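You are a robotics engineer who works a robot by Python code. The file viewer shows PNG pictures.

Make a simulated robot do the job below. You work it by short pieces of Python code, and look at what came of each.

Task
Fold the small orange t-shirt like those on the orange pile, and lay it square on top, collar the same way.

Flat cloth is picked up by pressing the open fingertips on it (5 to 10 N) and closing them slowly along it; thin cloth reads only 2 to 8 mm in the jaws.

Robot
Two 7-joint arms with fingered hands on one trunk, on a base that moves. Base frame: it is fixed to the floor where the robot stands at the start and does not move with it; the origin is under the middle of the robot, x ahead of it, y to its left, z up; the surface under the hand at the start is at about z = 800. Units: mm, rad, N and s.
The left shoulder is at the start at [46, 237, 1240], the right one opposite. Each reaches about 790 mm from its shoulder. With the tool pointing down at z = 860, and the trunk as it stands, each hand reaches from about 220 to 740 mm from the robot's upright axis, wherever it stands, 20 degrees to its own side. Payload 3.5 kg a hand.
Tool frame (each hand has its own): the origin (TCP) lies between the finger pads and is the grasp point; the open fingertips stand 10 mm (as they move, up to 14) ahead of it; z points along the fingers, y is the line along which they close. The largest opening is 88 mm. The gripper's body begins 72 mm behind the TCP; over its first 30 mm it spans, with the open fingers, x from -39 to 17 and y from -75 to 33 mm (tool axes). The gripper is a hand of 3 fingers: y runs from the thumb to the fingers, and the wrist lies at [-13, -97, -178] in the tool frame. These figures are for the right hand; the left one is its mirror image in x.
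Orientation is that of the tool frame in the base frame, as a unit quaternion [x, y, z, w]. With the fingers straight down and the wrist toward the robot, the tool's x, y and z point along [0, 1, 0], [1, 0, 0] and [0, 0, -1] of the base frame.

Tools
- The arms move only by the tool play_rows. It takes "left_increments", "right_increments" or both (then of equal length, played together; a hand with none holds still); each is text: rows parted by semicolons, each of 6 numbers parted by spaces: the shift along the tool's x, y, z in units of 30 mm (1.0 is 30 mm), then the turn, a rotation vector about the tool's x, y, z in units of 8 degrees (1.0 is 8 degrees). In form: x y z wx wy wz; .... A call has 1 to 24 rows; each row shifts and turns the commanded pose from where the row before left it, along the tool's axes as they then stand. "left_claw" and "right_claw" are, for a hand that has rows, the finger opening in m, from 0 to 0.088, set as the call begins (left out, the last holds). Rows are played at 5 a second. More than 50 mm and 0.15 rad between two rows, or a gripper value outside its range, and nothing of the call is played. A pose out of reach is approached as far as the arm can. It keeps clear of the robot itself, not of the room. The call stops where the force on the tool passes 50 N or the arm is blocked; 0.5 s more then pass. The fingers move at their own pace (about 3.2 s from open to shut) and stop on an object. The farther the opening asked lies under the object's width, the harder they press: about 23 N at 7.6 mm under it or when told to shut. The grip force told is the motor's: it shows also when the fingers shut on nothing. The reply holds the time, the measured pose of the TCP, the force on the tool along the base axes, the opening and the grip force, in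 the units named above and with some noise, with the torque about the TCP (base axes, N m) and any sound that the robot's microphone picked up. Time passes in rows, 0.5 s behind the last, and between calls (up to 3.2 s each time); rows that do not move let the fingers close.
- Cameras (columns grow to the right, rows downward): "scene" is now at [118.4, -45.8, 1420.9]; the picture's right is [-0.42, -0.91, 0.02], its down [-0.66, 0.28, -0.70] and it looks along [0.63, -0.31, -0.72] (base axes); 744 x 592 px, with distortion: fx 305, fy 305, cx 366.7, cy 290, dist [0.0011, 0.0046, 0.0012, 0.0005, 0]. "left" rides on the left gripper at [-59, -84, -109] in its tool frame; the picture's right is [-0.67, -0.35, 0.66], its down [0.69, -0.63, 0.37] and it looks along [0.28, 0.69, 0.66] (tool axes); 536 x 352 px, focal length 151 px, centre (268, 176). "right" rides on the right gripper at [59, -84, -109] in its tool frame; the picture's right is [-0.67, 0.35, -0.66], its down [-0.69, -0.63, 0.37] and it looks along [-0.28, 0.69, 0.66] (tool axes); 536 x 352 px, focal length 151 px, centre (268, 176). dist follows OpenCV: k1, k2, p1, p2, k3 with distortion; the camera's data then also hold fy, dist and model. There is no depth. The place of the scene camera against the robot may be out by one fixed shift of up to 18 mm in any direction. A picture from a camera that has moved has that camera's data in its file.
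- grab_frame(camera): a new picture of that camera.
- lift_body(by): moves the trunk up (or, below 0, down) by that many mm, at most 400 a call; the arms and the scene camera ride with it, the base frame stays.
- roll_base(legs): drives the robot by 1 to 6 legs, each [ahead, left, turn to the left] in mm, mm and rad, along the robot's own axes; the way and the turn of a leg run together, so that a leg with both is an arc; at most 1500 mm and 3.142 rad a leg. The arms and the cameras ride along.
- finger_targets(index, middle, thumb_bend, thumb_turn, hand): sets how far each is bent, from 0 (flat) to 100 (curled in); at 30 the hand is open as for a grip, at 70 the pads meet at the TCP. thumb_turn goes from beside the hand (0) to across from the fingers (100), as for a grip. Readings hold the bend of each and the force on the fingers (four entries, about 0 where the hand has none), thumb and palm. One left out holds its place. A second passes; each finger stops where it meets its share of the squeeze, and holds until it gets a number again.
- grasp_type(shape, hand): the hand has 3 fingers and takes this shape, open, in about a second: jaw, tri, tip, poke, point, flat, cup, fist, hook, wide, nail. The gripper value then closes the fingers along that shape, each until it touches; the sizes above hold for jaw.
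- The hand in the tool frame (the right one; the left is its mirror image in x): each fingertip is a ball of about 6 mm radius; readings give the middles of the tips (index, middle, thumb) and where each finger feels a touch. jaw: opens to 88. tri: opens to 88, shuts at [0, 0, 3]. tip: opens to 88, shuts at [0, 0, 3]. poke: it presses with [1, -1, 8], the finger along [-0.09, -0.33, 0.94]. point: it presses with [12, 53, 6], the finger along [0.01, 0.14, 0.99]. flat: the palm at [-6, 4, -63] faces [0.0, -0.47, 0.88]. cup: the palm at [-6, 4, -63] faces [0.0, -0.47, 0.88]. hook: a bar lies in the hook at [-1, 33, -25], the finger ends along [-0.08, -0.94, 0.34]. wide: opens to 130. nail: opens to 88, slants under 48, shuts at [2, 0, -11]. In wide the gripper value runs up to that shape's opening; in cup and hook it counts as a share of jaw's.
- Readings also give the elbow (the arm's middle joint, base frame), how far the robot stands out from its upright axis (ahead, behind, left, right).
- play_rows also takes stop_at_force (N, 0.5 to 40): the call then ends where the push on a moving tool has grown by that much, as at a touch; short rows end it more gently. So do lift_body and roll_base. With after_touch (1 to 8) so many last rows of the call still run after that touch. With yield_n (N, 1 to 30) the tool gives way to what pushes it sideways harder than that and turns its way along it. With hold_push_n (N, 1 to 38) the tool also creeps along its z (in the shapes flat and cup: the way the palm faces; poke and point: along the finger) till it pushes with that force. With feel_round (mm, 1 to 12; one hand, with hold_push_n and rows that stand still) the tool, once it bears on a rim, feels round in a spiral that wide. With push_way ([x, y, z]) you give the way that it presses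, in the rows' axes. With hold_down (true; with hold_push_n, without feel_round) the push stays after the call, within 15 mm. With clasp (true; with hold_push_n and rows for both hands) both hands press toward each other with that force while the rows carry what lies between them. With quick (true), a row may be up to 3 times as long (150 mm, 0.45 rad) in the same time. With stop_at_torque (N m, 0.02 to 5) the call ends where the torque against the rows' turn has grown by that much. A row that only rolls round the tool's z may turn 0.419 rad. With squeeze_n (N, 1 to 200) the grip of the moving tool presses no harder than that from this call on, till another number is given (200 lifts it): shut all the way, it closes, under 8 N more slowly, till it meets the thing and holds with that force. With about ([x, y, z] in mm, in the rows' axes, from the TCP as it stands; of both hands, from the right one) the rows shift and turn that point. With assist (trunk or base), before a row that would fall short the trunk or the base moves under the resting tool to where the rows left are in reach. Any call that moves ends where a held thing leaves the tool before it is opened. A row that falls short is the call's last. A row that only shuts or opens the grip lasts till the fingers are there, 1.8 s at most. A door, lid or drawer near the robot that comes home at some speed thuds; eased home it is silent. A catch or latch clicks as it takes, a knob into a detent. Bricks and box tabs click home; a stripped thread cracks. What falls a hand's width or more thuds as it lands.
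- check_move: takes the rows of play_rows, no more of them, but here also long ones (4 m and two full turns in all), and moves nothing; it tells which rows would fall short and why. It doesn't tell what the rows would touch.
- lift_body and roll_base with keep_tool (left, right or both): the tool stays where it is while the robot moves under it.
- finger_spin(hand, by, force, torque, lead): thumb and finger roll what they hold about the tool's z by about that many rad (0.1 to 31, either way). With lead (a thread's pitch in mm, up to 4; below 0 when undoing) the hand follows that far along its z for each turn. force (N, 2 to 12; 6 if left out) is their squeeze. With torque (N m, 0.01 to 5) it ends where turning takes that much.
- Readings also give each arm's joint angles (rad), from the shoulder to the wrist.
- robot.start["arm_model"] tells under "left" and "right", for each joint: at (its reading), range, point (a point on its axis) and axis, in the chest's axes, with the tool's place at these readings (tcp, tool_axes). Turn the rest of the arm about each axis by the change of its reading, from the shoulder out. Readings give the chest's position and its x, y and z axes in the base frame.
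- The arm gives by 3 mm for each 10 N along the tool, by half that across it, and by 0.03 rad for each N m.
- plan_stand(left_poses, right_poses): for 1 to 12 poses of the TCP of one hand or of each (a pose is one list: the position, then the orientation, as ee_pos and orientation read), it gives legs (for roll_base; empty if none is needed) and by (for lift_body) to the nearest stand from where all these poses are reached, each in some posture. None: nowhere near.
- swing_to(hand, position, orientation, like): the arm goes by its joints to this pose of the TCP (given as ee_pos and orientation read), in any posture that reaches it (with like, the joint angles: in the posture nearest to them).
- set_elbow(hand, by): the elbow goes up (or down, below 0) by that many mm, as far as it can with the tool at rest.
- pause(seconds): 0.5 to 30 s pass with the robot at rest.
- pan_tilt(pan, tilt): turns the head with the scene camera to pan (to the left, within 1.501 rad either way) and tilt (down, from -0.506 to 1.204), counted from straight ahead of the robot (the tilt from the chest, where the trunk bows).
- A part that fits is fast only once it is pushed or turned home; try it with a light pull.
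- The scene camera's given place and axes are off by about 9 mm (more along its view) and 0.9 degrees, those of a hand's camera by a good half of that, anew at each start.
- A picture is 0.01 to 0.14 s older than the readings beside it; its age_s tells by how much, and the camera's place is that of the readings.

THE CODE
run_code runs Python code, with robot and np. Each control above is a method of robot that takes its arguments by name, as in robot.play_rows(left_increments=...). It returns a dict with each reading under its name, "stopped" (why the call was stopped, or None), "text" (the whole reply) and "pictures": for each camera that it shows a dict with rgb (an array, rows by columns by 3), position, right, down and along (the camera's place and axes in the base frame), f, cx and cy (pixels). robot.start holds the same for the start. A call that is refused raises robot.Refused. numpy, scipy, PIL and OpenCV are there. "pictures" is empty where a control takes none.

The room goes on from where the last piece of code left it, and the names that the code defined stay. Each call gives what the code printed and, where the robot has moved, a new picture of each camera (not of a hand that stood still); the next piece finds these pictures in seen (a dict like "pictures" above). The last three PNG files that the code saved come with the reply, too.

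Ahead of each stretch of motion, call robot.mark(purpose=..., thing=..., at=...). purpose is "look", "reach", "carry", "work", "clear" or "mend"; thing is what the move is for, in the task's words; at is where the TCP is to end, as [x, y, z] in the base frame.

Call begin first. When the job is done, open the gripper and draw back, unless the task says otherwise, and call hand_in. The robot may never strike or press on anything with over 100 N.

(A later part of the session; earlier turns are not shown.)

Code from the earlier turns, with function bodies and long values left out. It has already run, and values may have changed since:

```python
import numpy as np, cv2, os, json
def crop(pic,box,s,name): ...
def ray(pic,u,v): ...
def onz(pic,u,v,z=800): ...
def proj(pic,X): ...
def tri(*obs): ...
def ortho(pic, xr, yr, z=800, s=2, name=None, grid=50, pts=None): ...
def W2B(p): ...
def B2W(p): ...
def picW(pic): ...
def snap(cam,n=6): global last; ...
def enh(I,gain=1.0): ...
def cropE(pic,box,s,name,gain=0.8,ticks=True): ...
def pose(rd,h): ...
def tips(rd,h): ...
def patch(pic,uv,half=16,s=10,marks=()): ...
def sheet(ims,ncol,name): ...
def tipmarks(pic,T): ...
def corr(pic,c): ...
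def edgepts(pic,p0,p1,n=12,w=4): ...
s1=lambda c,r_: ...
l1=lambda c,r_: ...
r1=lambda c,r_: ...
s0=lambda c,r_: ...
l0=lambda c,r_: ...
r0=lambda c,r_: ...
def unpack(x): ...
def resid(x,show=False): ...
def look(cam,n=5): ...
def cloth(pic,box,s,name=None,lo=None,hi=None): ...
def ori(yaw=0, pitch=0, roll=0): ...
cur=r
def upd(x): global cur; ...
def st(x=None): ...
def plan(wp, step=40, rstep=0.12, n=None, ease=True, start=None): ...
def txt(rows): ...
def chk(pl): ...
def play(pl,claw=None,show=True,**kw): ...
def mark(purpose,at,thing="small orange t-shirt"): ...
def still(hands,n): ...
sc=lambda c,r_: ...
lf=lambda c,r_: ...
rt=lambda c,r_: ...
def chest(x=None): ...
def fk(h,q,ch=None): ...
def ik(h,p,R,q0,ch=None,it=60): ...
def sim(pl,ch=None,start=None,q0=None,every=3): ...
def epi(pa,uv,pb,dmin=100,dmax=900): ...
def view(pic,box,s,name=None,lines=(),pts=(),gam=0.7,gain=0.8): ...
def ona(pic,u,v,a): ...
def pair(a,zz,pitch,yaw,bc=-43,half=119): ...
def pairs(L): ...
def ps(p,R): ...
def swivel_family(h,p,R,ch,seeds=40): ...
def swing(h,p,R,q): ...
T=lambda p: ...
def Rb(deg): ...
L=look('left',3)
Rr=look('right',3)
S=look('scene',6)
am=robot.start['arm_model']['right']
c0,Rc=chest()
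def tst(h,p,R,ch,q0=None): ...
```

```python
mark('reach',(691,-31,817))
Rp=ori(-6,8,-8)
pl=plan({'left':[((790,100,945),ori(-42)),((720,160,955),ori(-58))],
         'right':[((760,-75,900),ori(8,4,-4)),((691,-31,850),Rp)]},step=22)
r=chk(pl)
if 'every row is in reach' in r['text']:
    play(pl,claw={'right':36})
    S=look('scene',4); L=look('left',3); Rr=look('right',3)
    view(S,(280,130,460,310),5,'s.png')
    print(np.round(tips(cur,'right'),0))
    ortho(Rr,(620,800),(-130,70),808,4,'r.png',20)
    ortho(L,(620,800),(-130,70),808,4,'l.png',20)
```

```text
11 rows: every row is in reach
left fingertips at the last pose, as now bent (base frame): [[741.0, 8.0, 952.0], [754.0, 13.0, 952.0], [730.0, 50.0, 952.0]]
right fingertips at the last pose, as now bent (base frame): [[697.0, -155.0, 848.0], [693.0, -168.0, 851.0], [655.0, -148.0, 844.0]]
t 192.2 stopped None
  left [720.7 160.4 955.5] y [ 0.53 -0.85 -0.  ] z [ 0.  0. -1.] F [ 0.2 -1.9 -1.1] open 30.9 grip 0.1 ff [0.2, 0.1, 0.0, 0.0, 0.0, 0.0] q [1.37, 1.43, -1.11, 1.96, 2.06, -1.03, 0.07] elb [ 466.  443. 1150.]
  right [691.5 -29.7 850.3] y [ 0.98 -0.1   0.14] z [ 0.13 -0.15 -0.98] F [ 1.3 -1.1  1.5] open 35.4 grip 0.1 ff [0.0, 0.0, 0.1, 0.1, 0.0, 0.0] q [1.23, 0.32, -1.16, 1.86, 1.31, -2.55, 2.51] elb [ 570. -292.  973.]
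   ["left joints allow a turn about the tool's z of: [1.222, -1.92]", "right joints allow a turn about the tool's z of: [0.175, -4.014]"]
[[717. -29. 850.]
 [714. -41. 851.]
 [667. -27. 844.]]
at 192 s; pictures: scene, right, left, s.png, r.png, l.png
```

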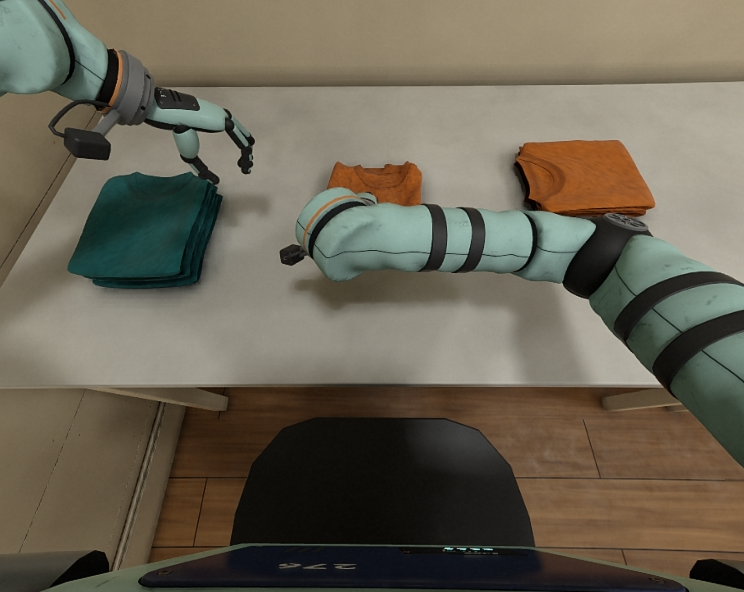

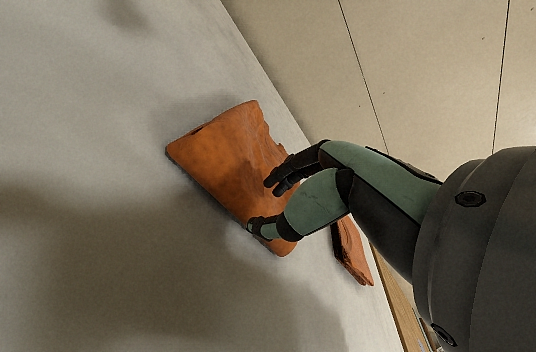

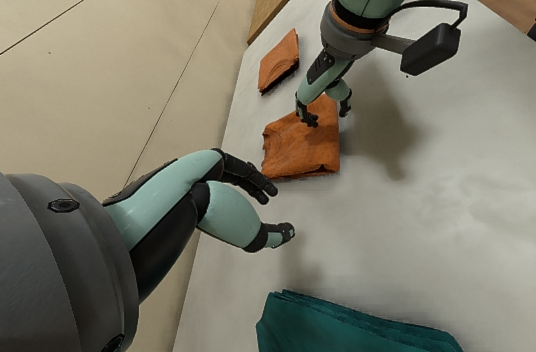

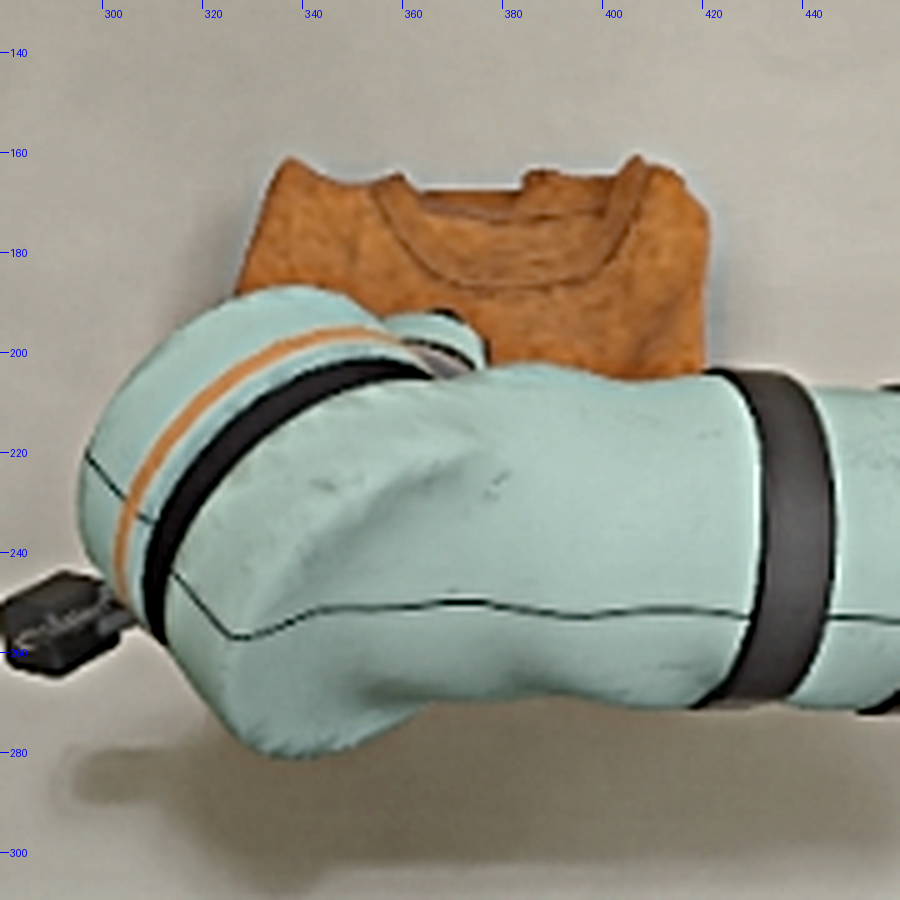

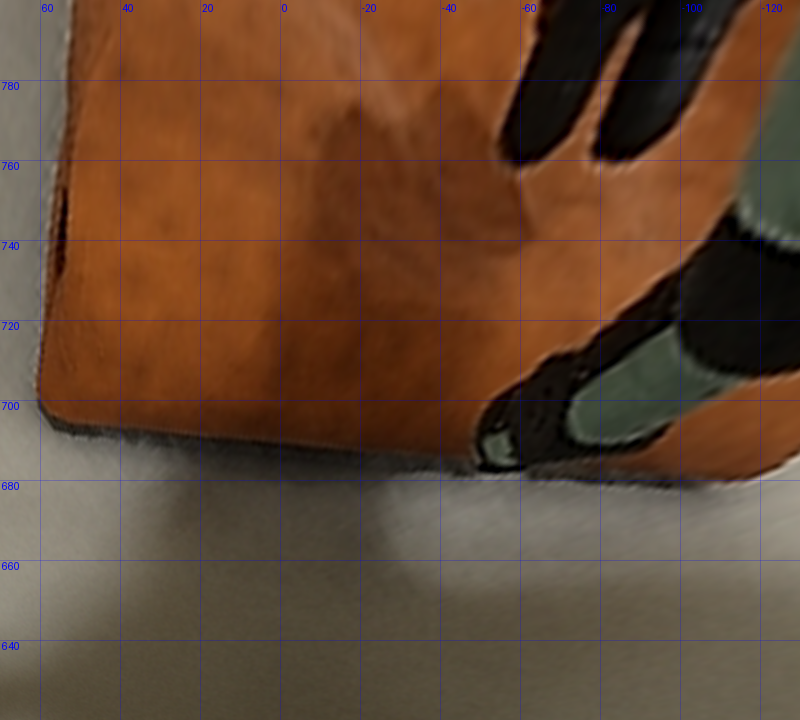

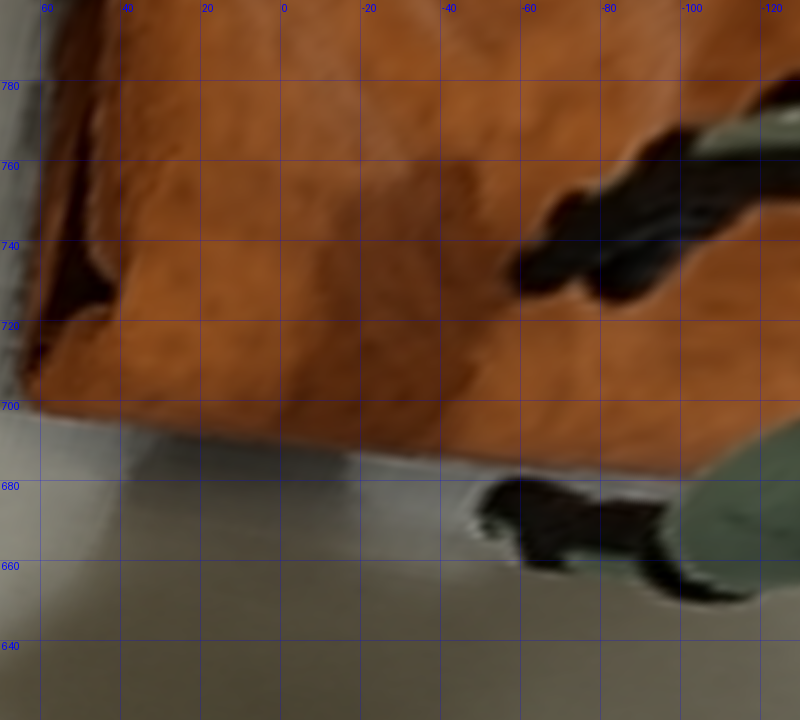

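```python
view(L,(250,80,370,200),8,'l0.png')
pl=plan({'right':[((693,-31,830),Rp),((693,-31,820),Rp)]},step=7)
play(pl,show=False)
play(still(['right'],8),hold_push_n=6)
print(np.round(tips(cur,'right'),0))
L=look('left',3); Rr=look('right',3)
view(L,(250,80,370,200),8,'l.png')
view(Rr,(160,100,340,280),5,'r.png')
```

```text
t 195.8 stopped None
  left [720.6 160.3 954.8] y [ 0.53 -0.85  0.  ] z [ 0.  0. -1.] F [ 0.9 -1.9 -1.1] open 30.9 grip 0.0 ff [0.0, 0.0, 0.1, 0.0, 0.1, 0.0] q [1.37, 1.43, -1.11, 1.96, 2.06, -1.03, 0.07] elb [ 466.  443. 1149.]
  right [693.5 -32.2 814. ] y [ 0.99 -0.1   0.13] z [ 0.12 -0.15 -0.98] F [ 0.7 -0.3  4.9] open 36.7 grip 0.1 ff [0.0, 0.0, 0.0, 0.0, 3.0, 0.0] q [1.21, 0.33, -1.23, 1.81, 1.17, -2.38, 2.43] elb [ 565. -297.  966.]
   ["right joints allow a turn about the tool's z of: [0.349, -4.189]"]
[[719. -31. 814.]
 [716. -44. 815.]
 [670. -29. 809.]]
at 197 s; pictures: scene, right, l0.png, l.png, r.png
```

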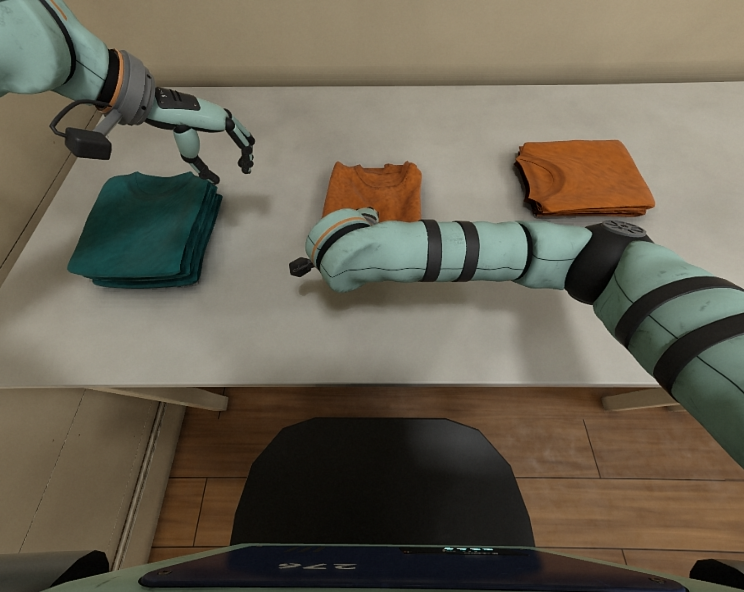

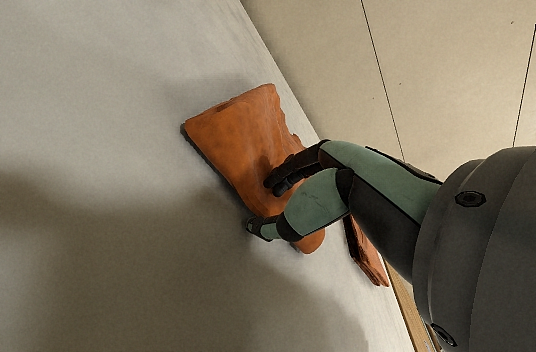

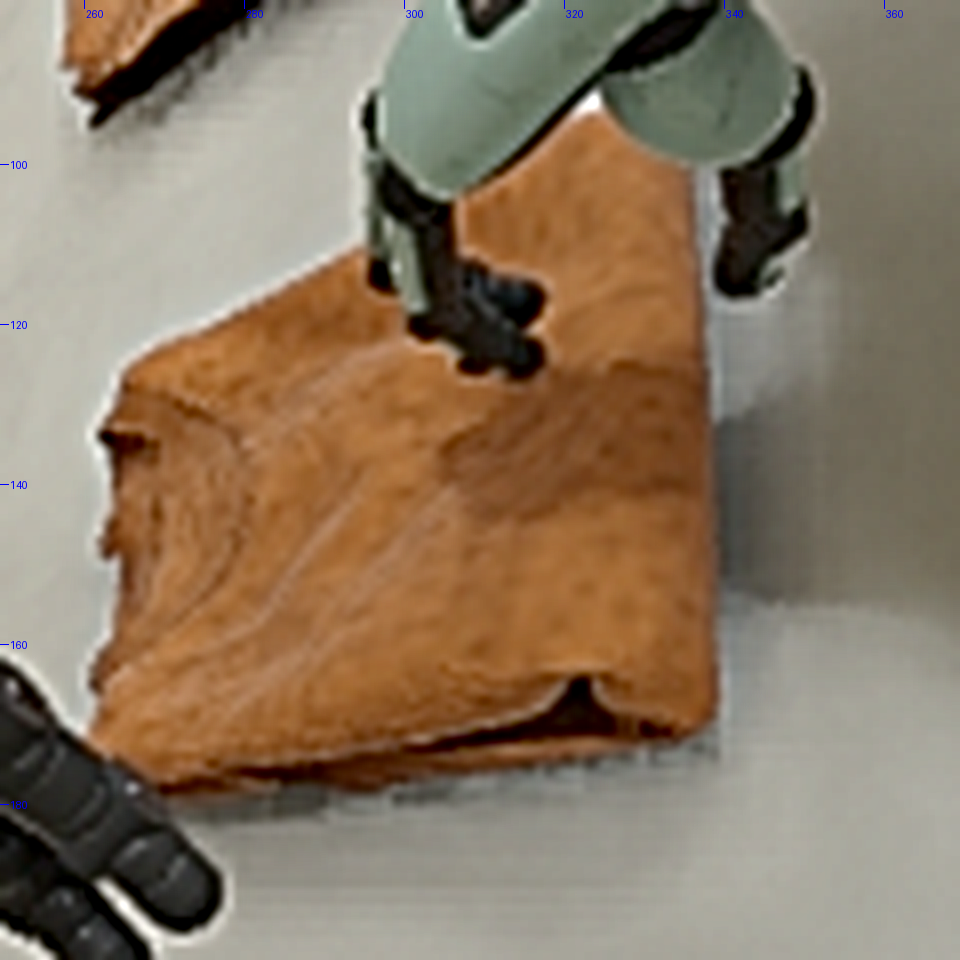

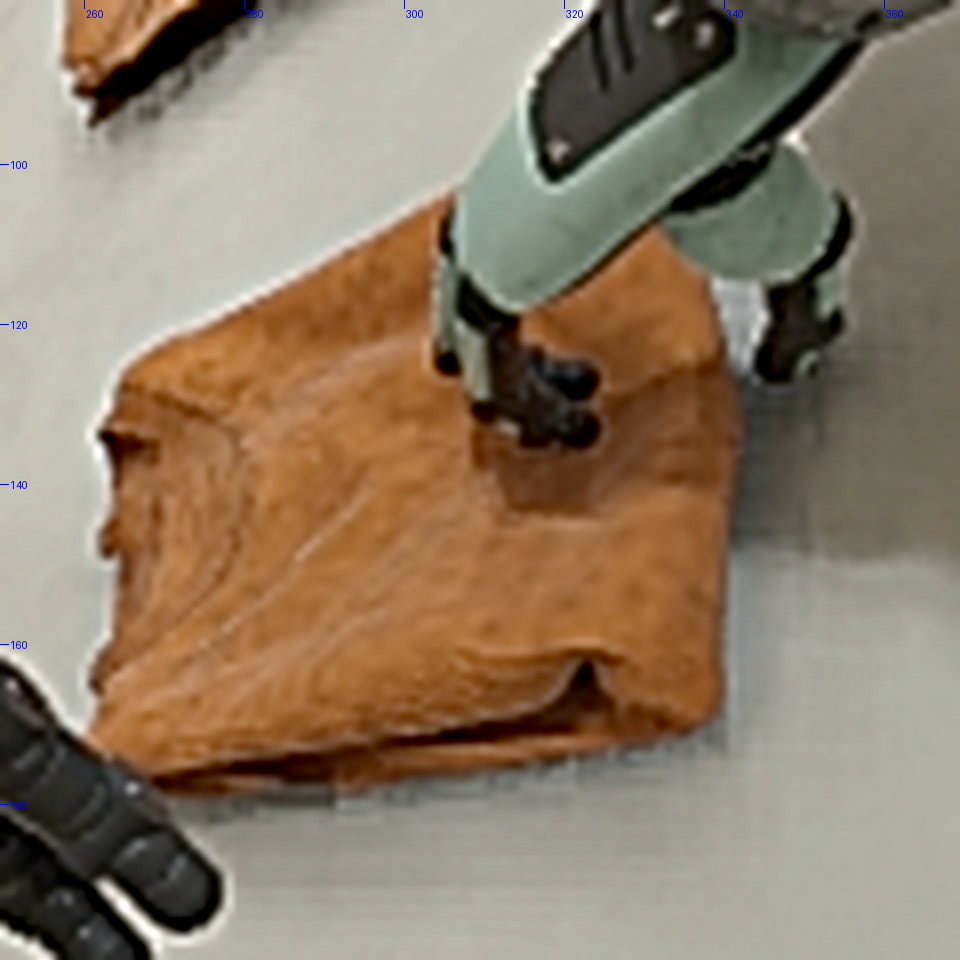

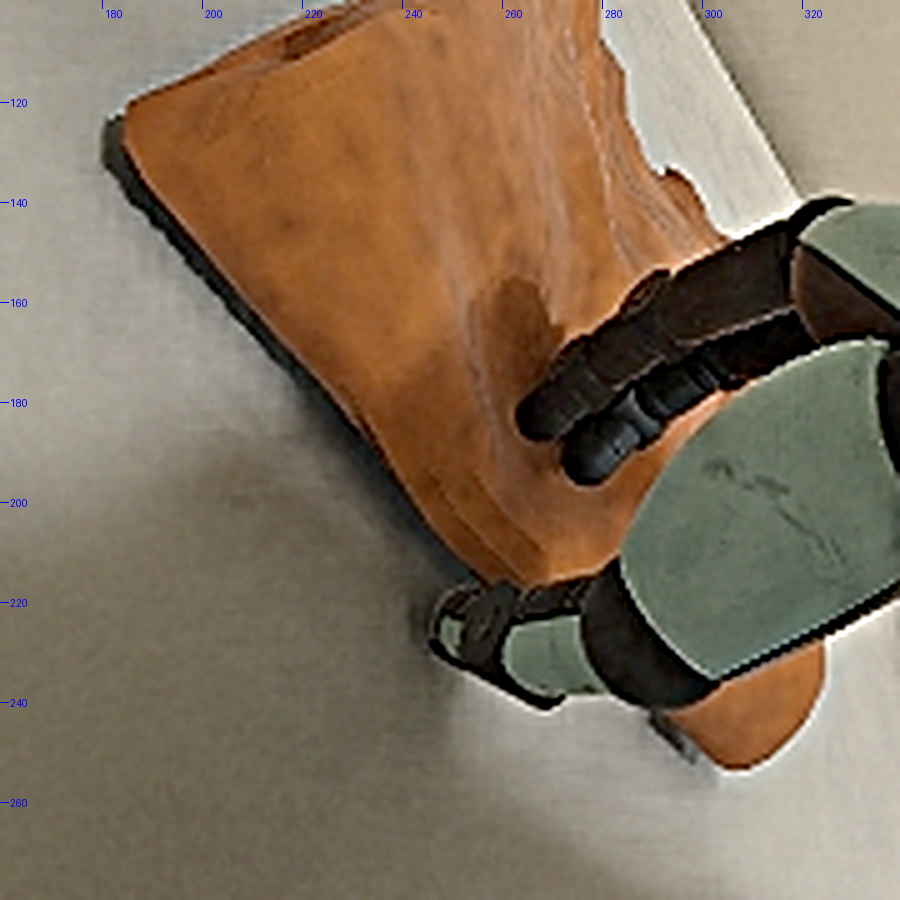

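```python
p,R=pose(cur,'right')
print(p.round(1))
d=np.array([np.cos(np.radians(-6)),np.sin(np.radians(-6)),0])
pl=plan({'right':[(p+12*d,R)]},n=9,ease=False)
play(pl,claw={'right':0},hold_push_n=6)
print(np.round(tips(cur,'right'),0))
L=look('left',3); Rr=look('right',3)
view(L,(250,80,370,200),8,'l.png')
view(Rr,(160,100,340,280),5,'r.png')
```

```text
[693.5 -32.2 814. ]
t 199.2 stopped None
  left [720.8 160.2 955. ] y [ 0.53 -0.85  0.  ] z [ 0.  0. -1.] F [ 0.8 -1.6 -0.9] open 30.9 grip 0.1 ff [0.1, 0.0, 0.0, 0.0, 0.0, 0.0] q [1.37, 1.43, -1.11, 1.96, 2.06, -1.03, 0.07] elb [ 466.  443. 1149.]
  right [705.2 -33.8 814.1] y [ 0.99 -0.1   0.13] z [ 0.12 -0.15 -0.98] F [0.7 1.3 5.3] open 0.3 grip 22.4 ff [0.0, 0.0, 0.0, 0.1, 0.1, 0.0] q [1.22, 0.34, -1.23, 1.78, 1.14, -2.32, 2.38] elb [ 569. -298.  970.]
   ["right joints allow a turn about the tool's z of: [0.349, -4.189]"]
[[711. -33. 812.]
 [709. -46. 813.]
 [698. -35. 810.]]
at 200 s; pictures: scene, right, l.png, r.png
```

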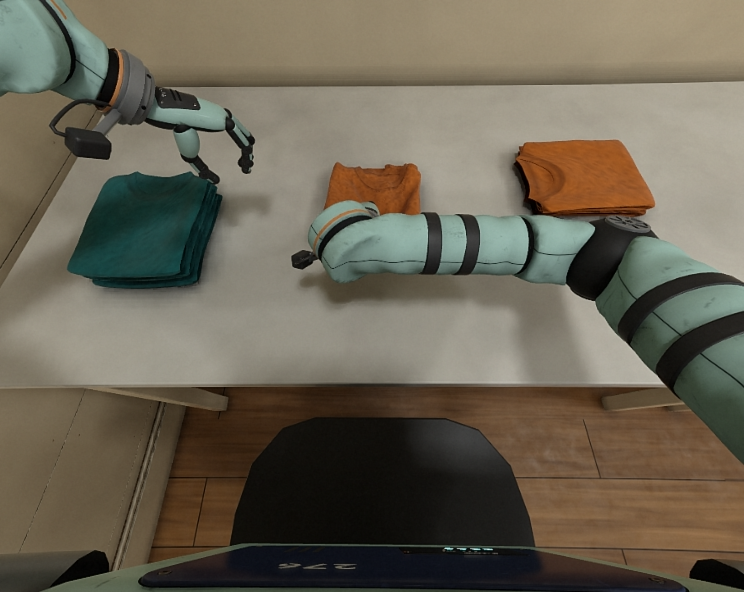

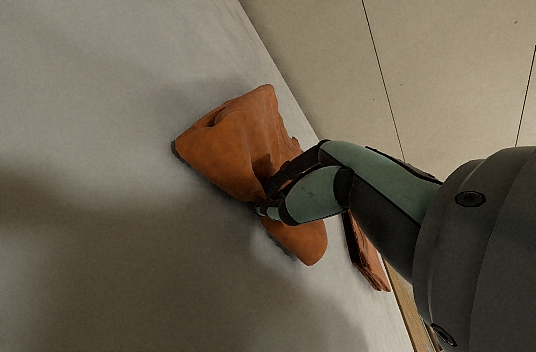

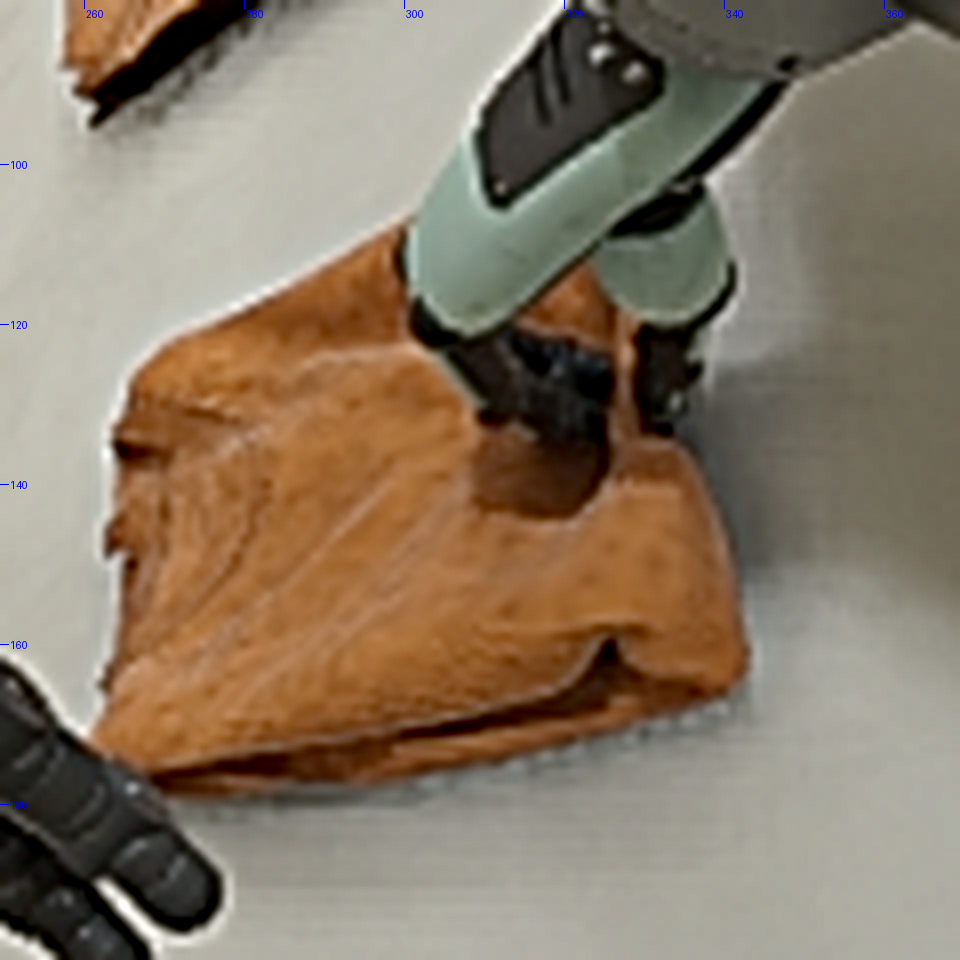

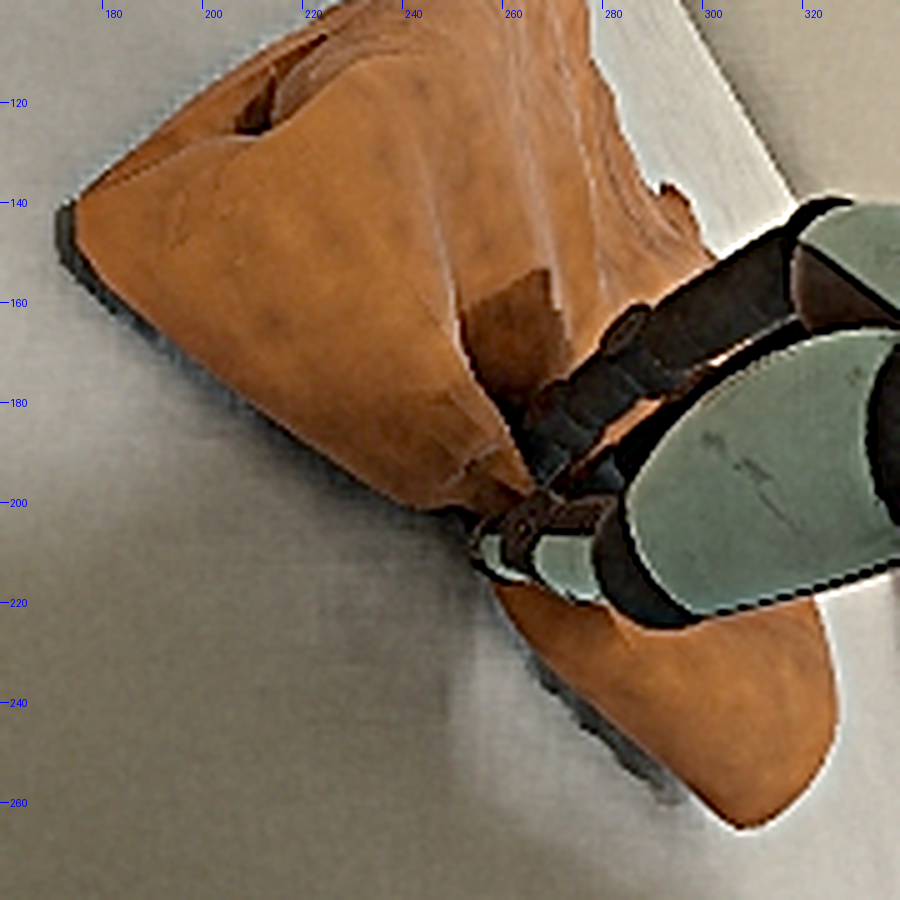

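```python
mark('carry',(855,-528,848))
pl=plan({'right':[((708,-34,840),ori(-5,8,-8)),((722,-36,900),ori(0,8,-8))]},step=11)
r=chk(pl)
if 'every row is in reach' in r['text']:
    play(pl)
    S=look('scene',3); L=look('left',3); Rr=look('right',3)
    view(L,(240,70,380,210),7,'l.png')
    view(Rr,(130,100,370,340),4,'r.png')
```

```text
9 rows: every row is in reach
right fingertips at the last pose, as now bent (base frame): [[712.0, -161.0, 896.0], [707.0, -177.0, 896.0], [698.0, -164.0, 894.0]]
t 202.6 stopped None
  left [721.  160.1 955. ] y [ 0.53 -0.85  0.  ] z [ 0.  0. -1.] F [ 0.8 -1.5 -0.9] open 30.9 grip 0.0 ff [0.1, 0.1, 0.1, 0.1, 0.1, 0.0] q [1.37, 1.43, -1.11, 1.96, 2.06, -1.03, 0.07] elb [ 466.  443. 1149.]
  right [722.3 -37.2 897.6] y [ 0.99 -0.    0.14] z [ 0.14 -0.14 -0.98] F [ 1.4 -0.3  0.5] open 0.0 grip 22.8 ff [0.1, 0.0, 0.0, 0.0, 0.0, 0.0] q [1.32, 0.4, -1.08, 1.87, 1.32, -2.4, 2.27] elb [ 585. -307. 1007.]
   ["right joints allow a turn about the tool's z of: [0.349, -3.142]"]
at 205 s; pictures: scene, right, l.png, r.png
```

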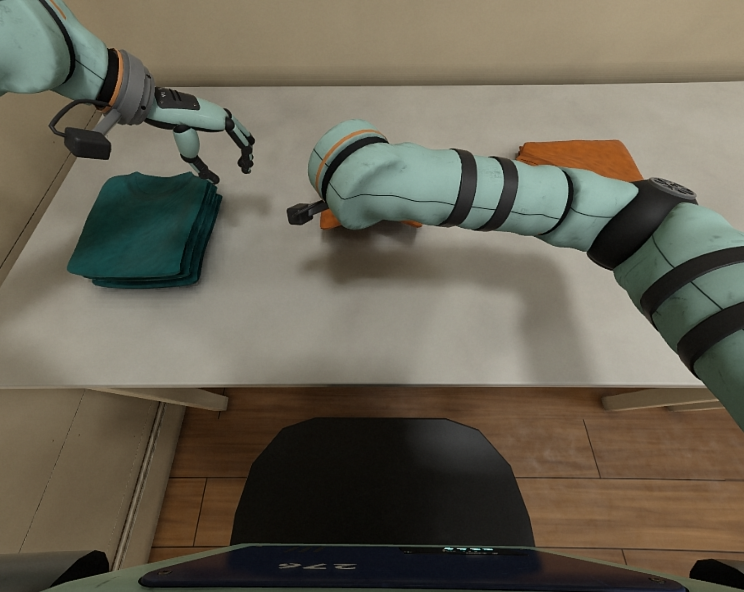

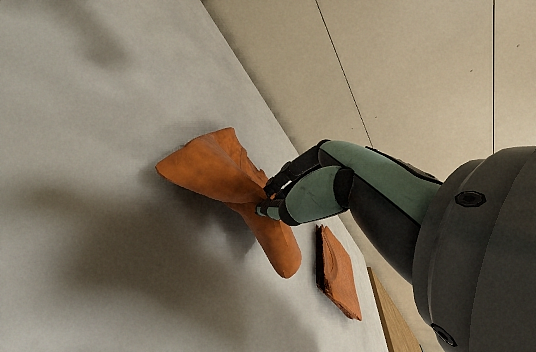

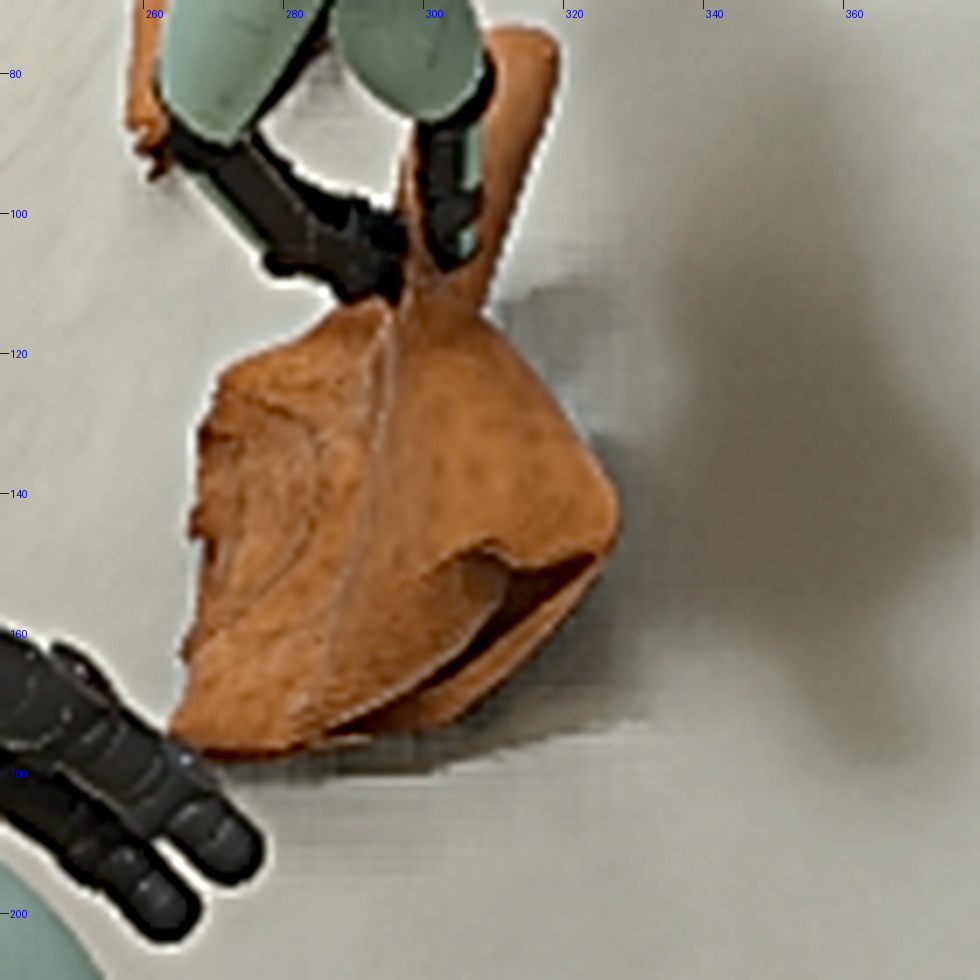

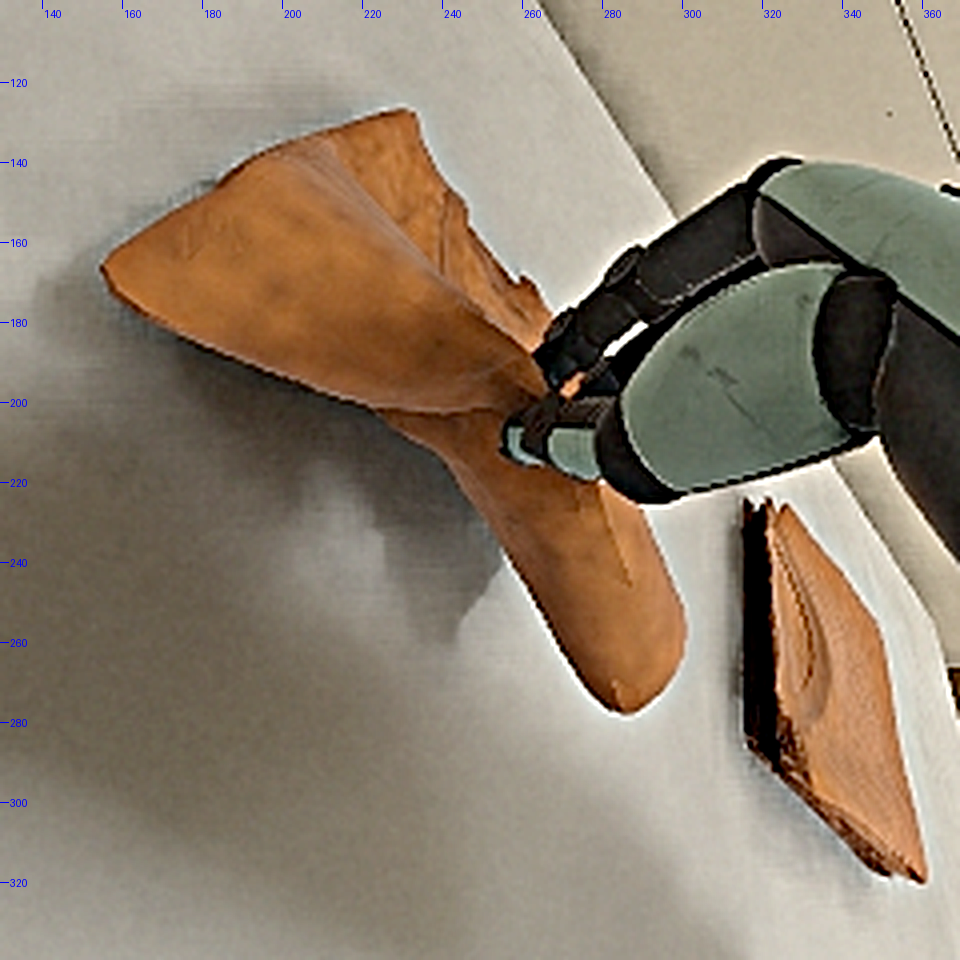

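```python
pl=plan({'right':[((755,-41,965),ori(0,8,-8)),((795,-48,1020),ori(6,8,-8)),((810,-60,1050),ori(18,8,-8))]},step=14)
r=chk(pl)
if 'every row is in reach' in r['text']:
    play(pl)
    S=look('scene',3); L=look('left',3); Rr=look('right',3)
    view(L,(170,0,370,200),5,'l.png')
    view(Rr,(130,100,370,340),4,'r.png')
    view(S,(270,40,470,240),5,'s.png')
```

```text
14 rows: every row is in reach
right fingertips at the last pose, as now bent (base frame): [[793.0, -198.0, 1049.0], [793.0, -213.0, 1048.0], [780.0, -204.0, 1046.0]]
t 211.7 stopped None
  left [721.1 160.2 954.9] y [ 0.53 -0.85  0.  ] z [ 0.  0. -1.] F [ 0.8 -1.5 -0.9] open 30.9 grip 0.0 ff [0.1, 0.0, 0.1, 0.0, 0.0, 0.0] q [1.37, 1.43, -1.11, 1.96, 2.06, -1.03, 0.07] elb [ 465.  443. 1149.]
  right [ 809.8  -60.  1050. ] y [0.94 0.31 0.14] z [ 0.17 -0.09 -0.98] F [1.6 0.6 1. ] open 0.0 grip 22.9 ff [0.0, 0.0, 0.0, 0.1, 0.0, 0.0] q [1.52, 0.53, -0.75, 1.66, 1.39, -2.04, 1.45] elb [ 602. -330. 1087.]
   ["right joints allow a turn about the tool's z of: [1.571, -2.094]"]
at 214 s; pictures: scene, right, l.png, r.png, s.png
```

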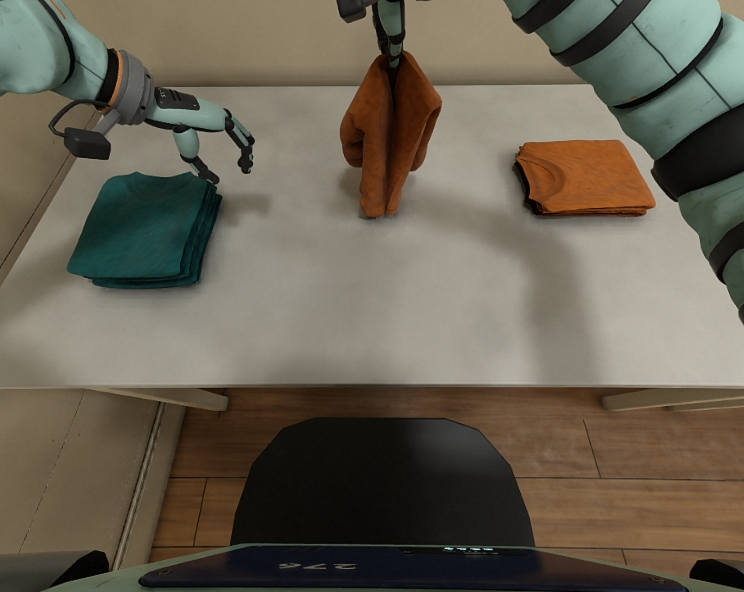

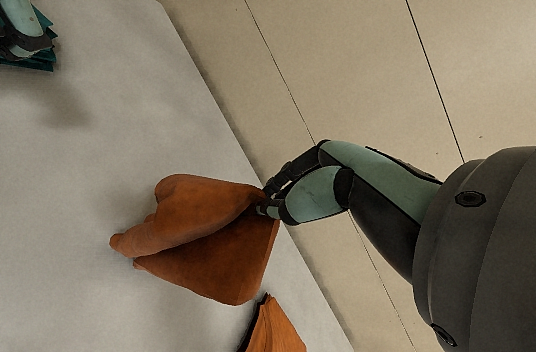

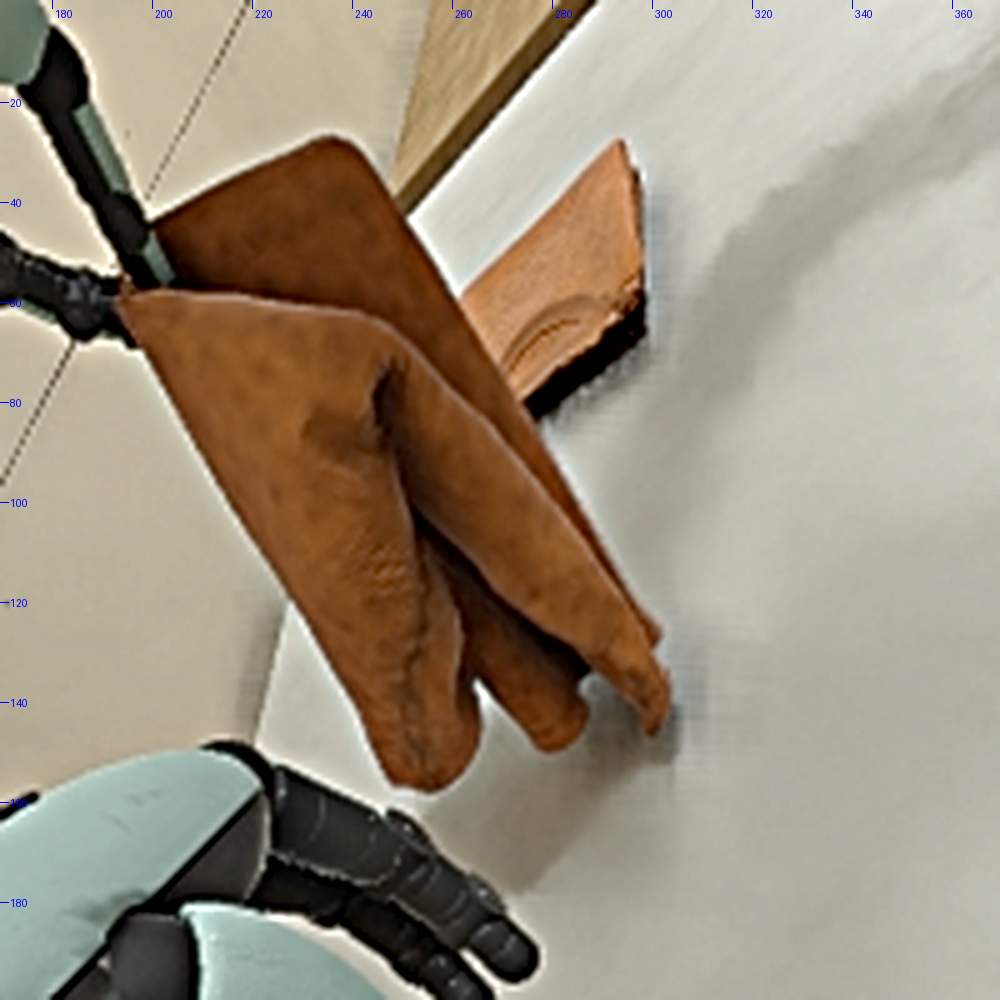

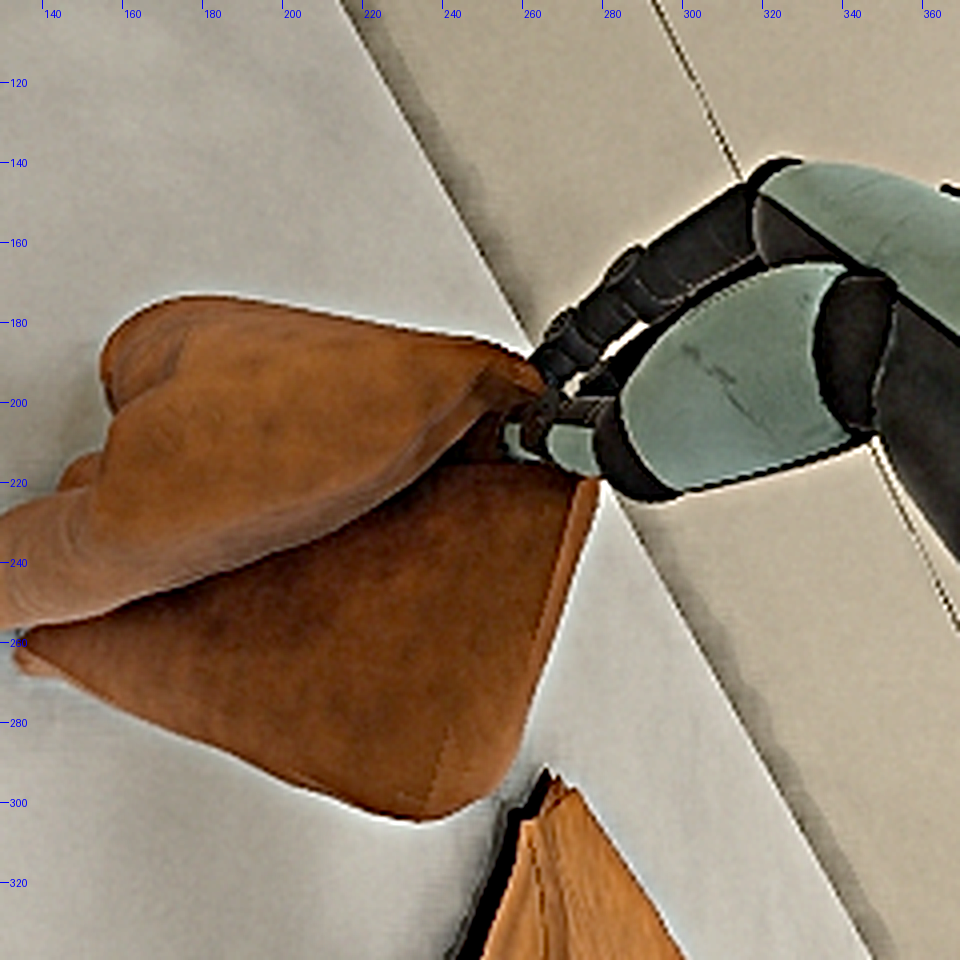

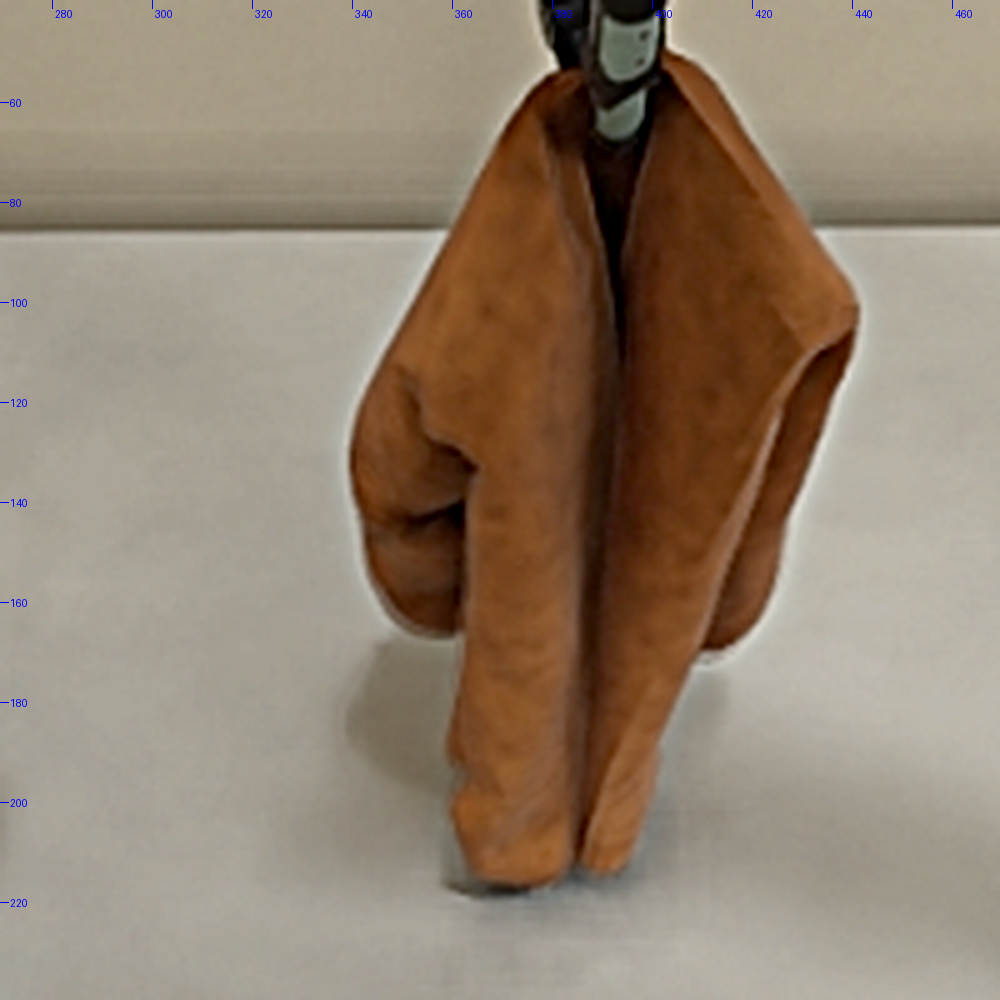

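```python
st()
S=look('scene',8); L=look('left',8); Rr=look('right',8)
view(L,(185,15,315,170),7,'l.png',gam=0.55)
view(Rr,(95,160,295,320),6,'r.png',gam=0.55)
view(S,(325,40,455,230),6,'s.png',gam=0.55)
print('hemL',tri((S,372,216),(L,301,144),(Rr,110,243)))
print('hemR',tri((S,391,214),(L,301,127),(Rr,134,265)))
print('cornerR',tri((S,441,102),(L,236,27),(Rr,237,304)))
print('cornerL',tri((S,352,116),(L,246,64)))
print('shoulderL',tri((S,355,166),(L,255,157),(Rr,156,190)))
print('mid lobe',tri((L,281,149),(Rr,144,217)))
print('mid lobe2',tri((L,281,149),(S,412,169)))
```

```text
t 211.7 stopped None
  left [721.1 160.2 954.9] y [ 0.53 -0.85  0.  ] z [ 0.  0. -1.] F [ 0.8 -1.5 -0.9] open 30.9 grip 0.0 ff [0.1, 0.0, 0.1, 0.0, 0.0, 0.0] q [1.37, 1.43, -1.11, 1.96, 2.06, -1.03, 0.07] elb [ 465.  443. 1149.]
  right [ 809.8  -60.  1050. ] y [0.94 0.31 0.14] z [ 0.17 -0.09 -0.98] F [1.6 0.6 1. ] open 0.0 grip 22.9 ff [0.0, 0.0, 0.0, 0.1, 0.0, 0.0] q [1.52, 0.53, -0.75, 1.66, 1.39, -2.04, 1.45] elb [ 602. -330. 1087.]
   ["right joints allow a turn about the tool's z of: [1.571, -2.094]"]
hemL (array([764.8, -31. , 805.4]), [7.9, 6.6, 8.1])
hemR (array([764.5, -73. , 811.9]), [1.4, 1.1, 1.5])
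cornerR (array([ 756.4, -116.7, 1023.1]), [5.9, 0.7, 6.2])
cornerL (array([ 738.7,  -12.7, 1013.1]), [8.1, 8.1])
shoulderL (array([832.9,   6.7, 868.4]), [15.5, 18.3, 13.6])
mid lobe (array([802.8, -13.7, 835.4]), [3.8, 3.8])
mid lobe2 (array([ 909.7, -121.7,  745.7]), [28.5, 28.5])
at 214 s; pictures: l.png, r.png, s.png
```

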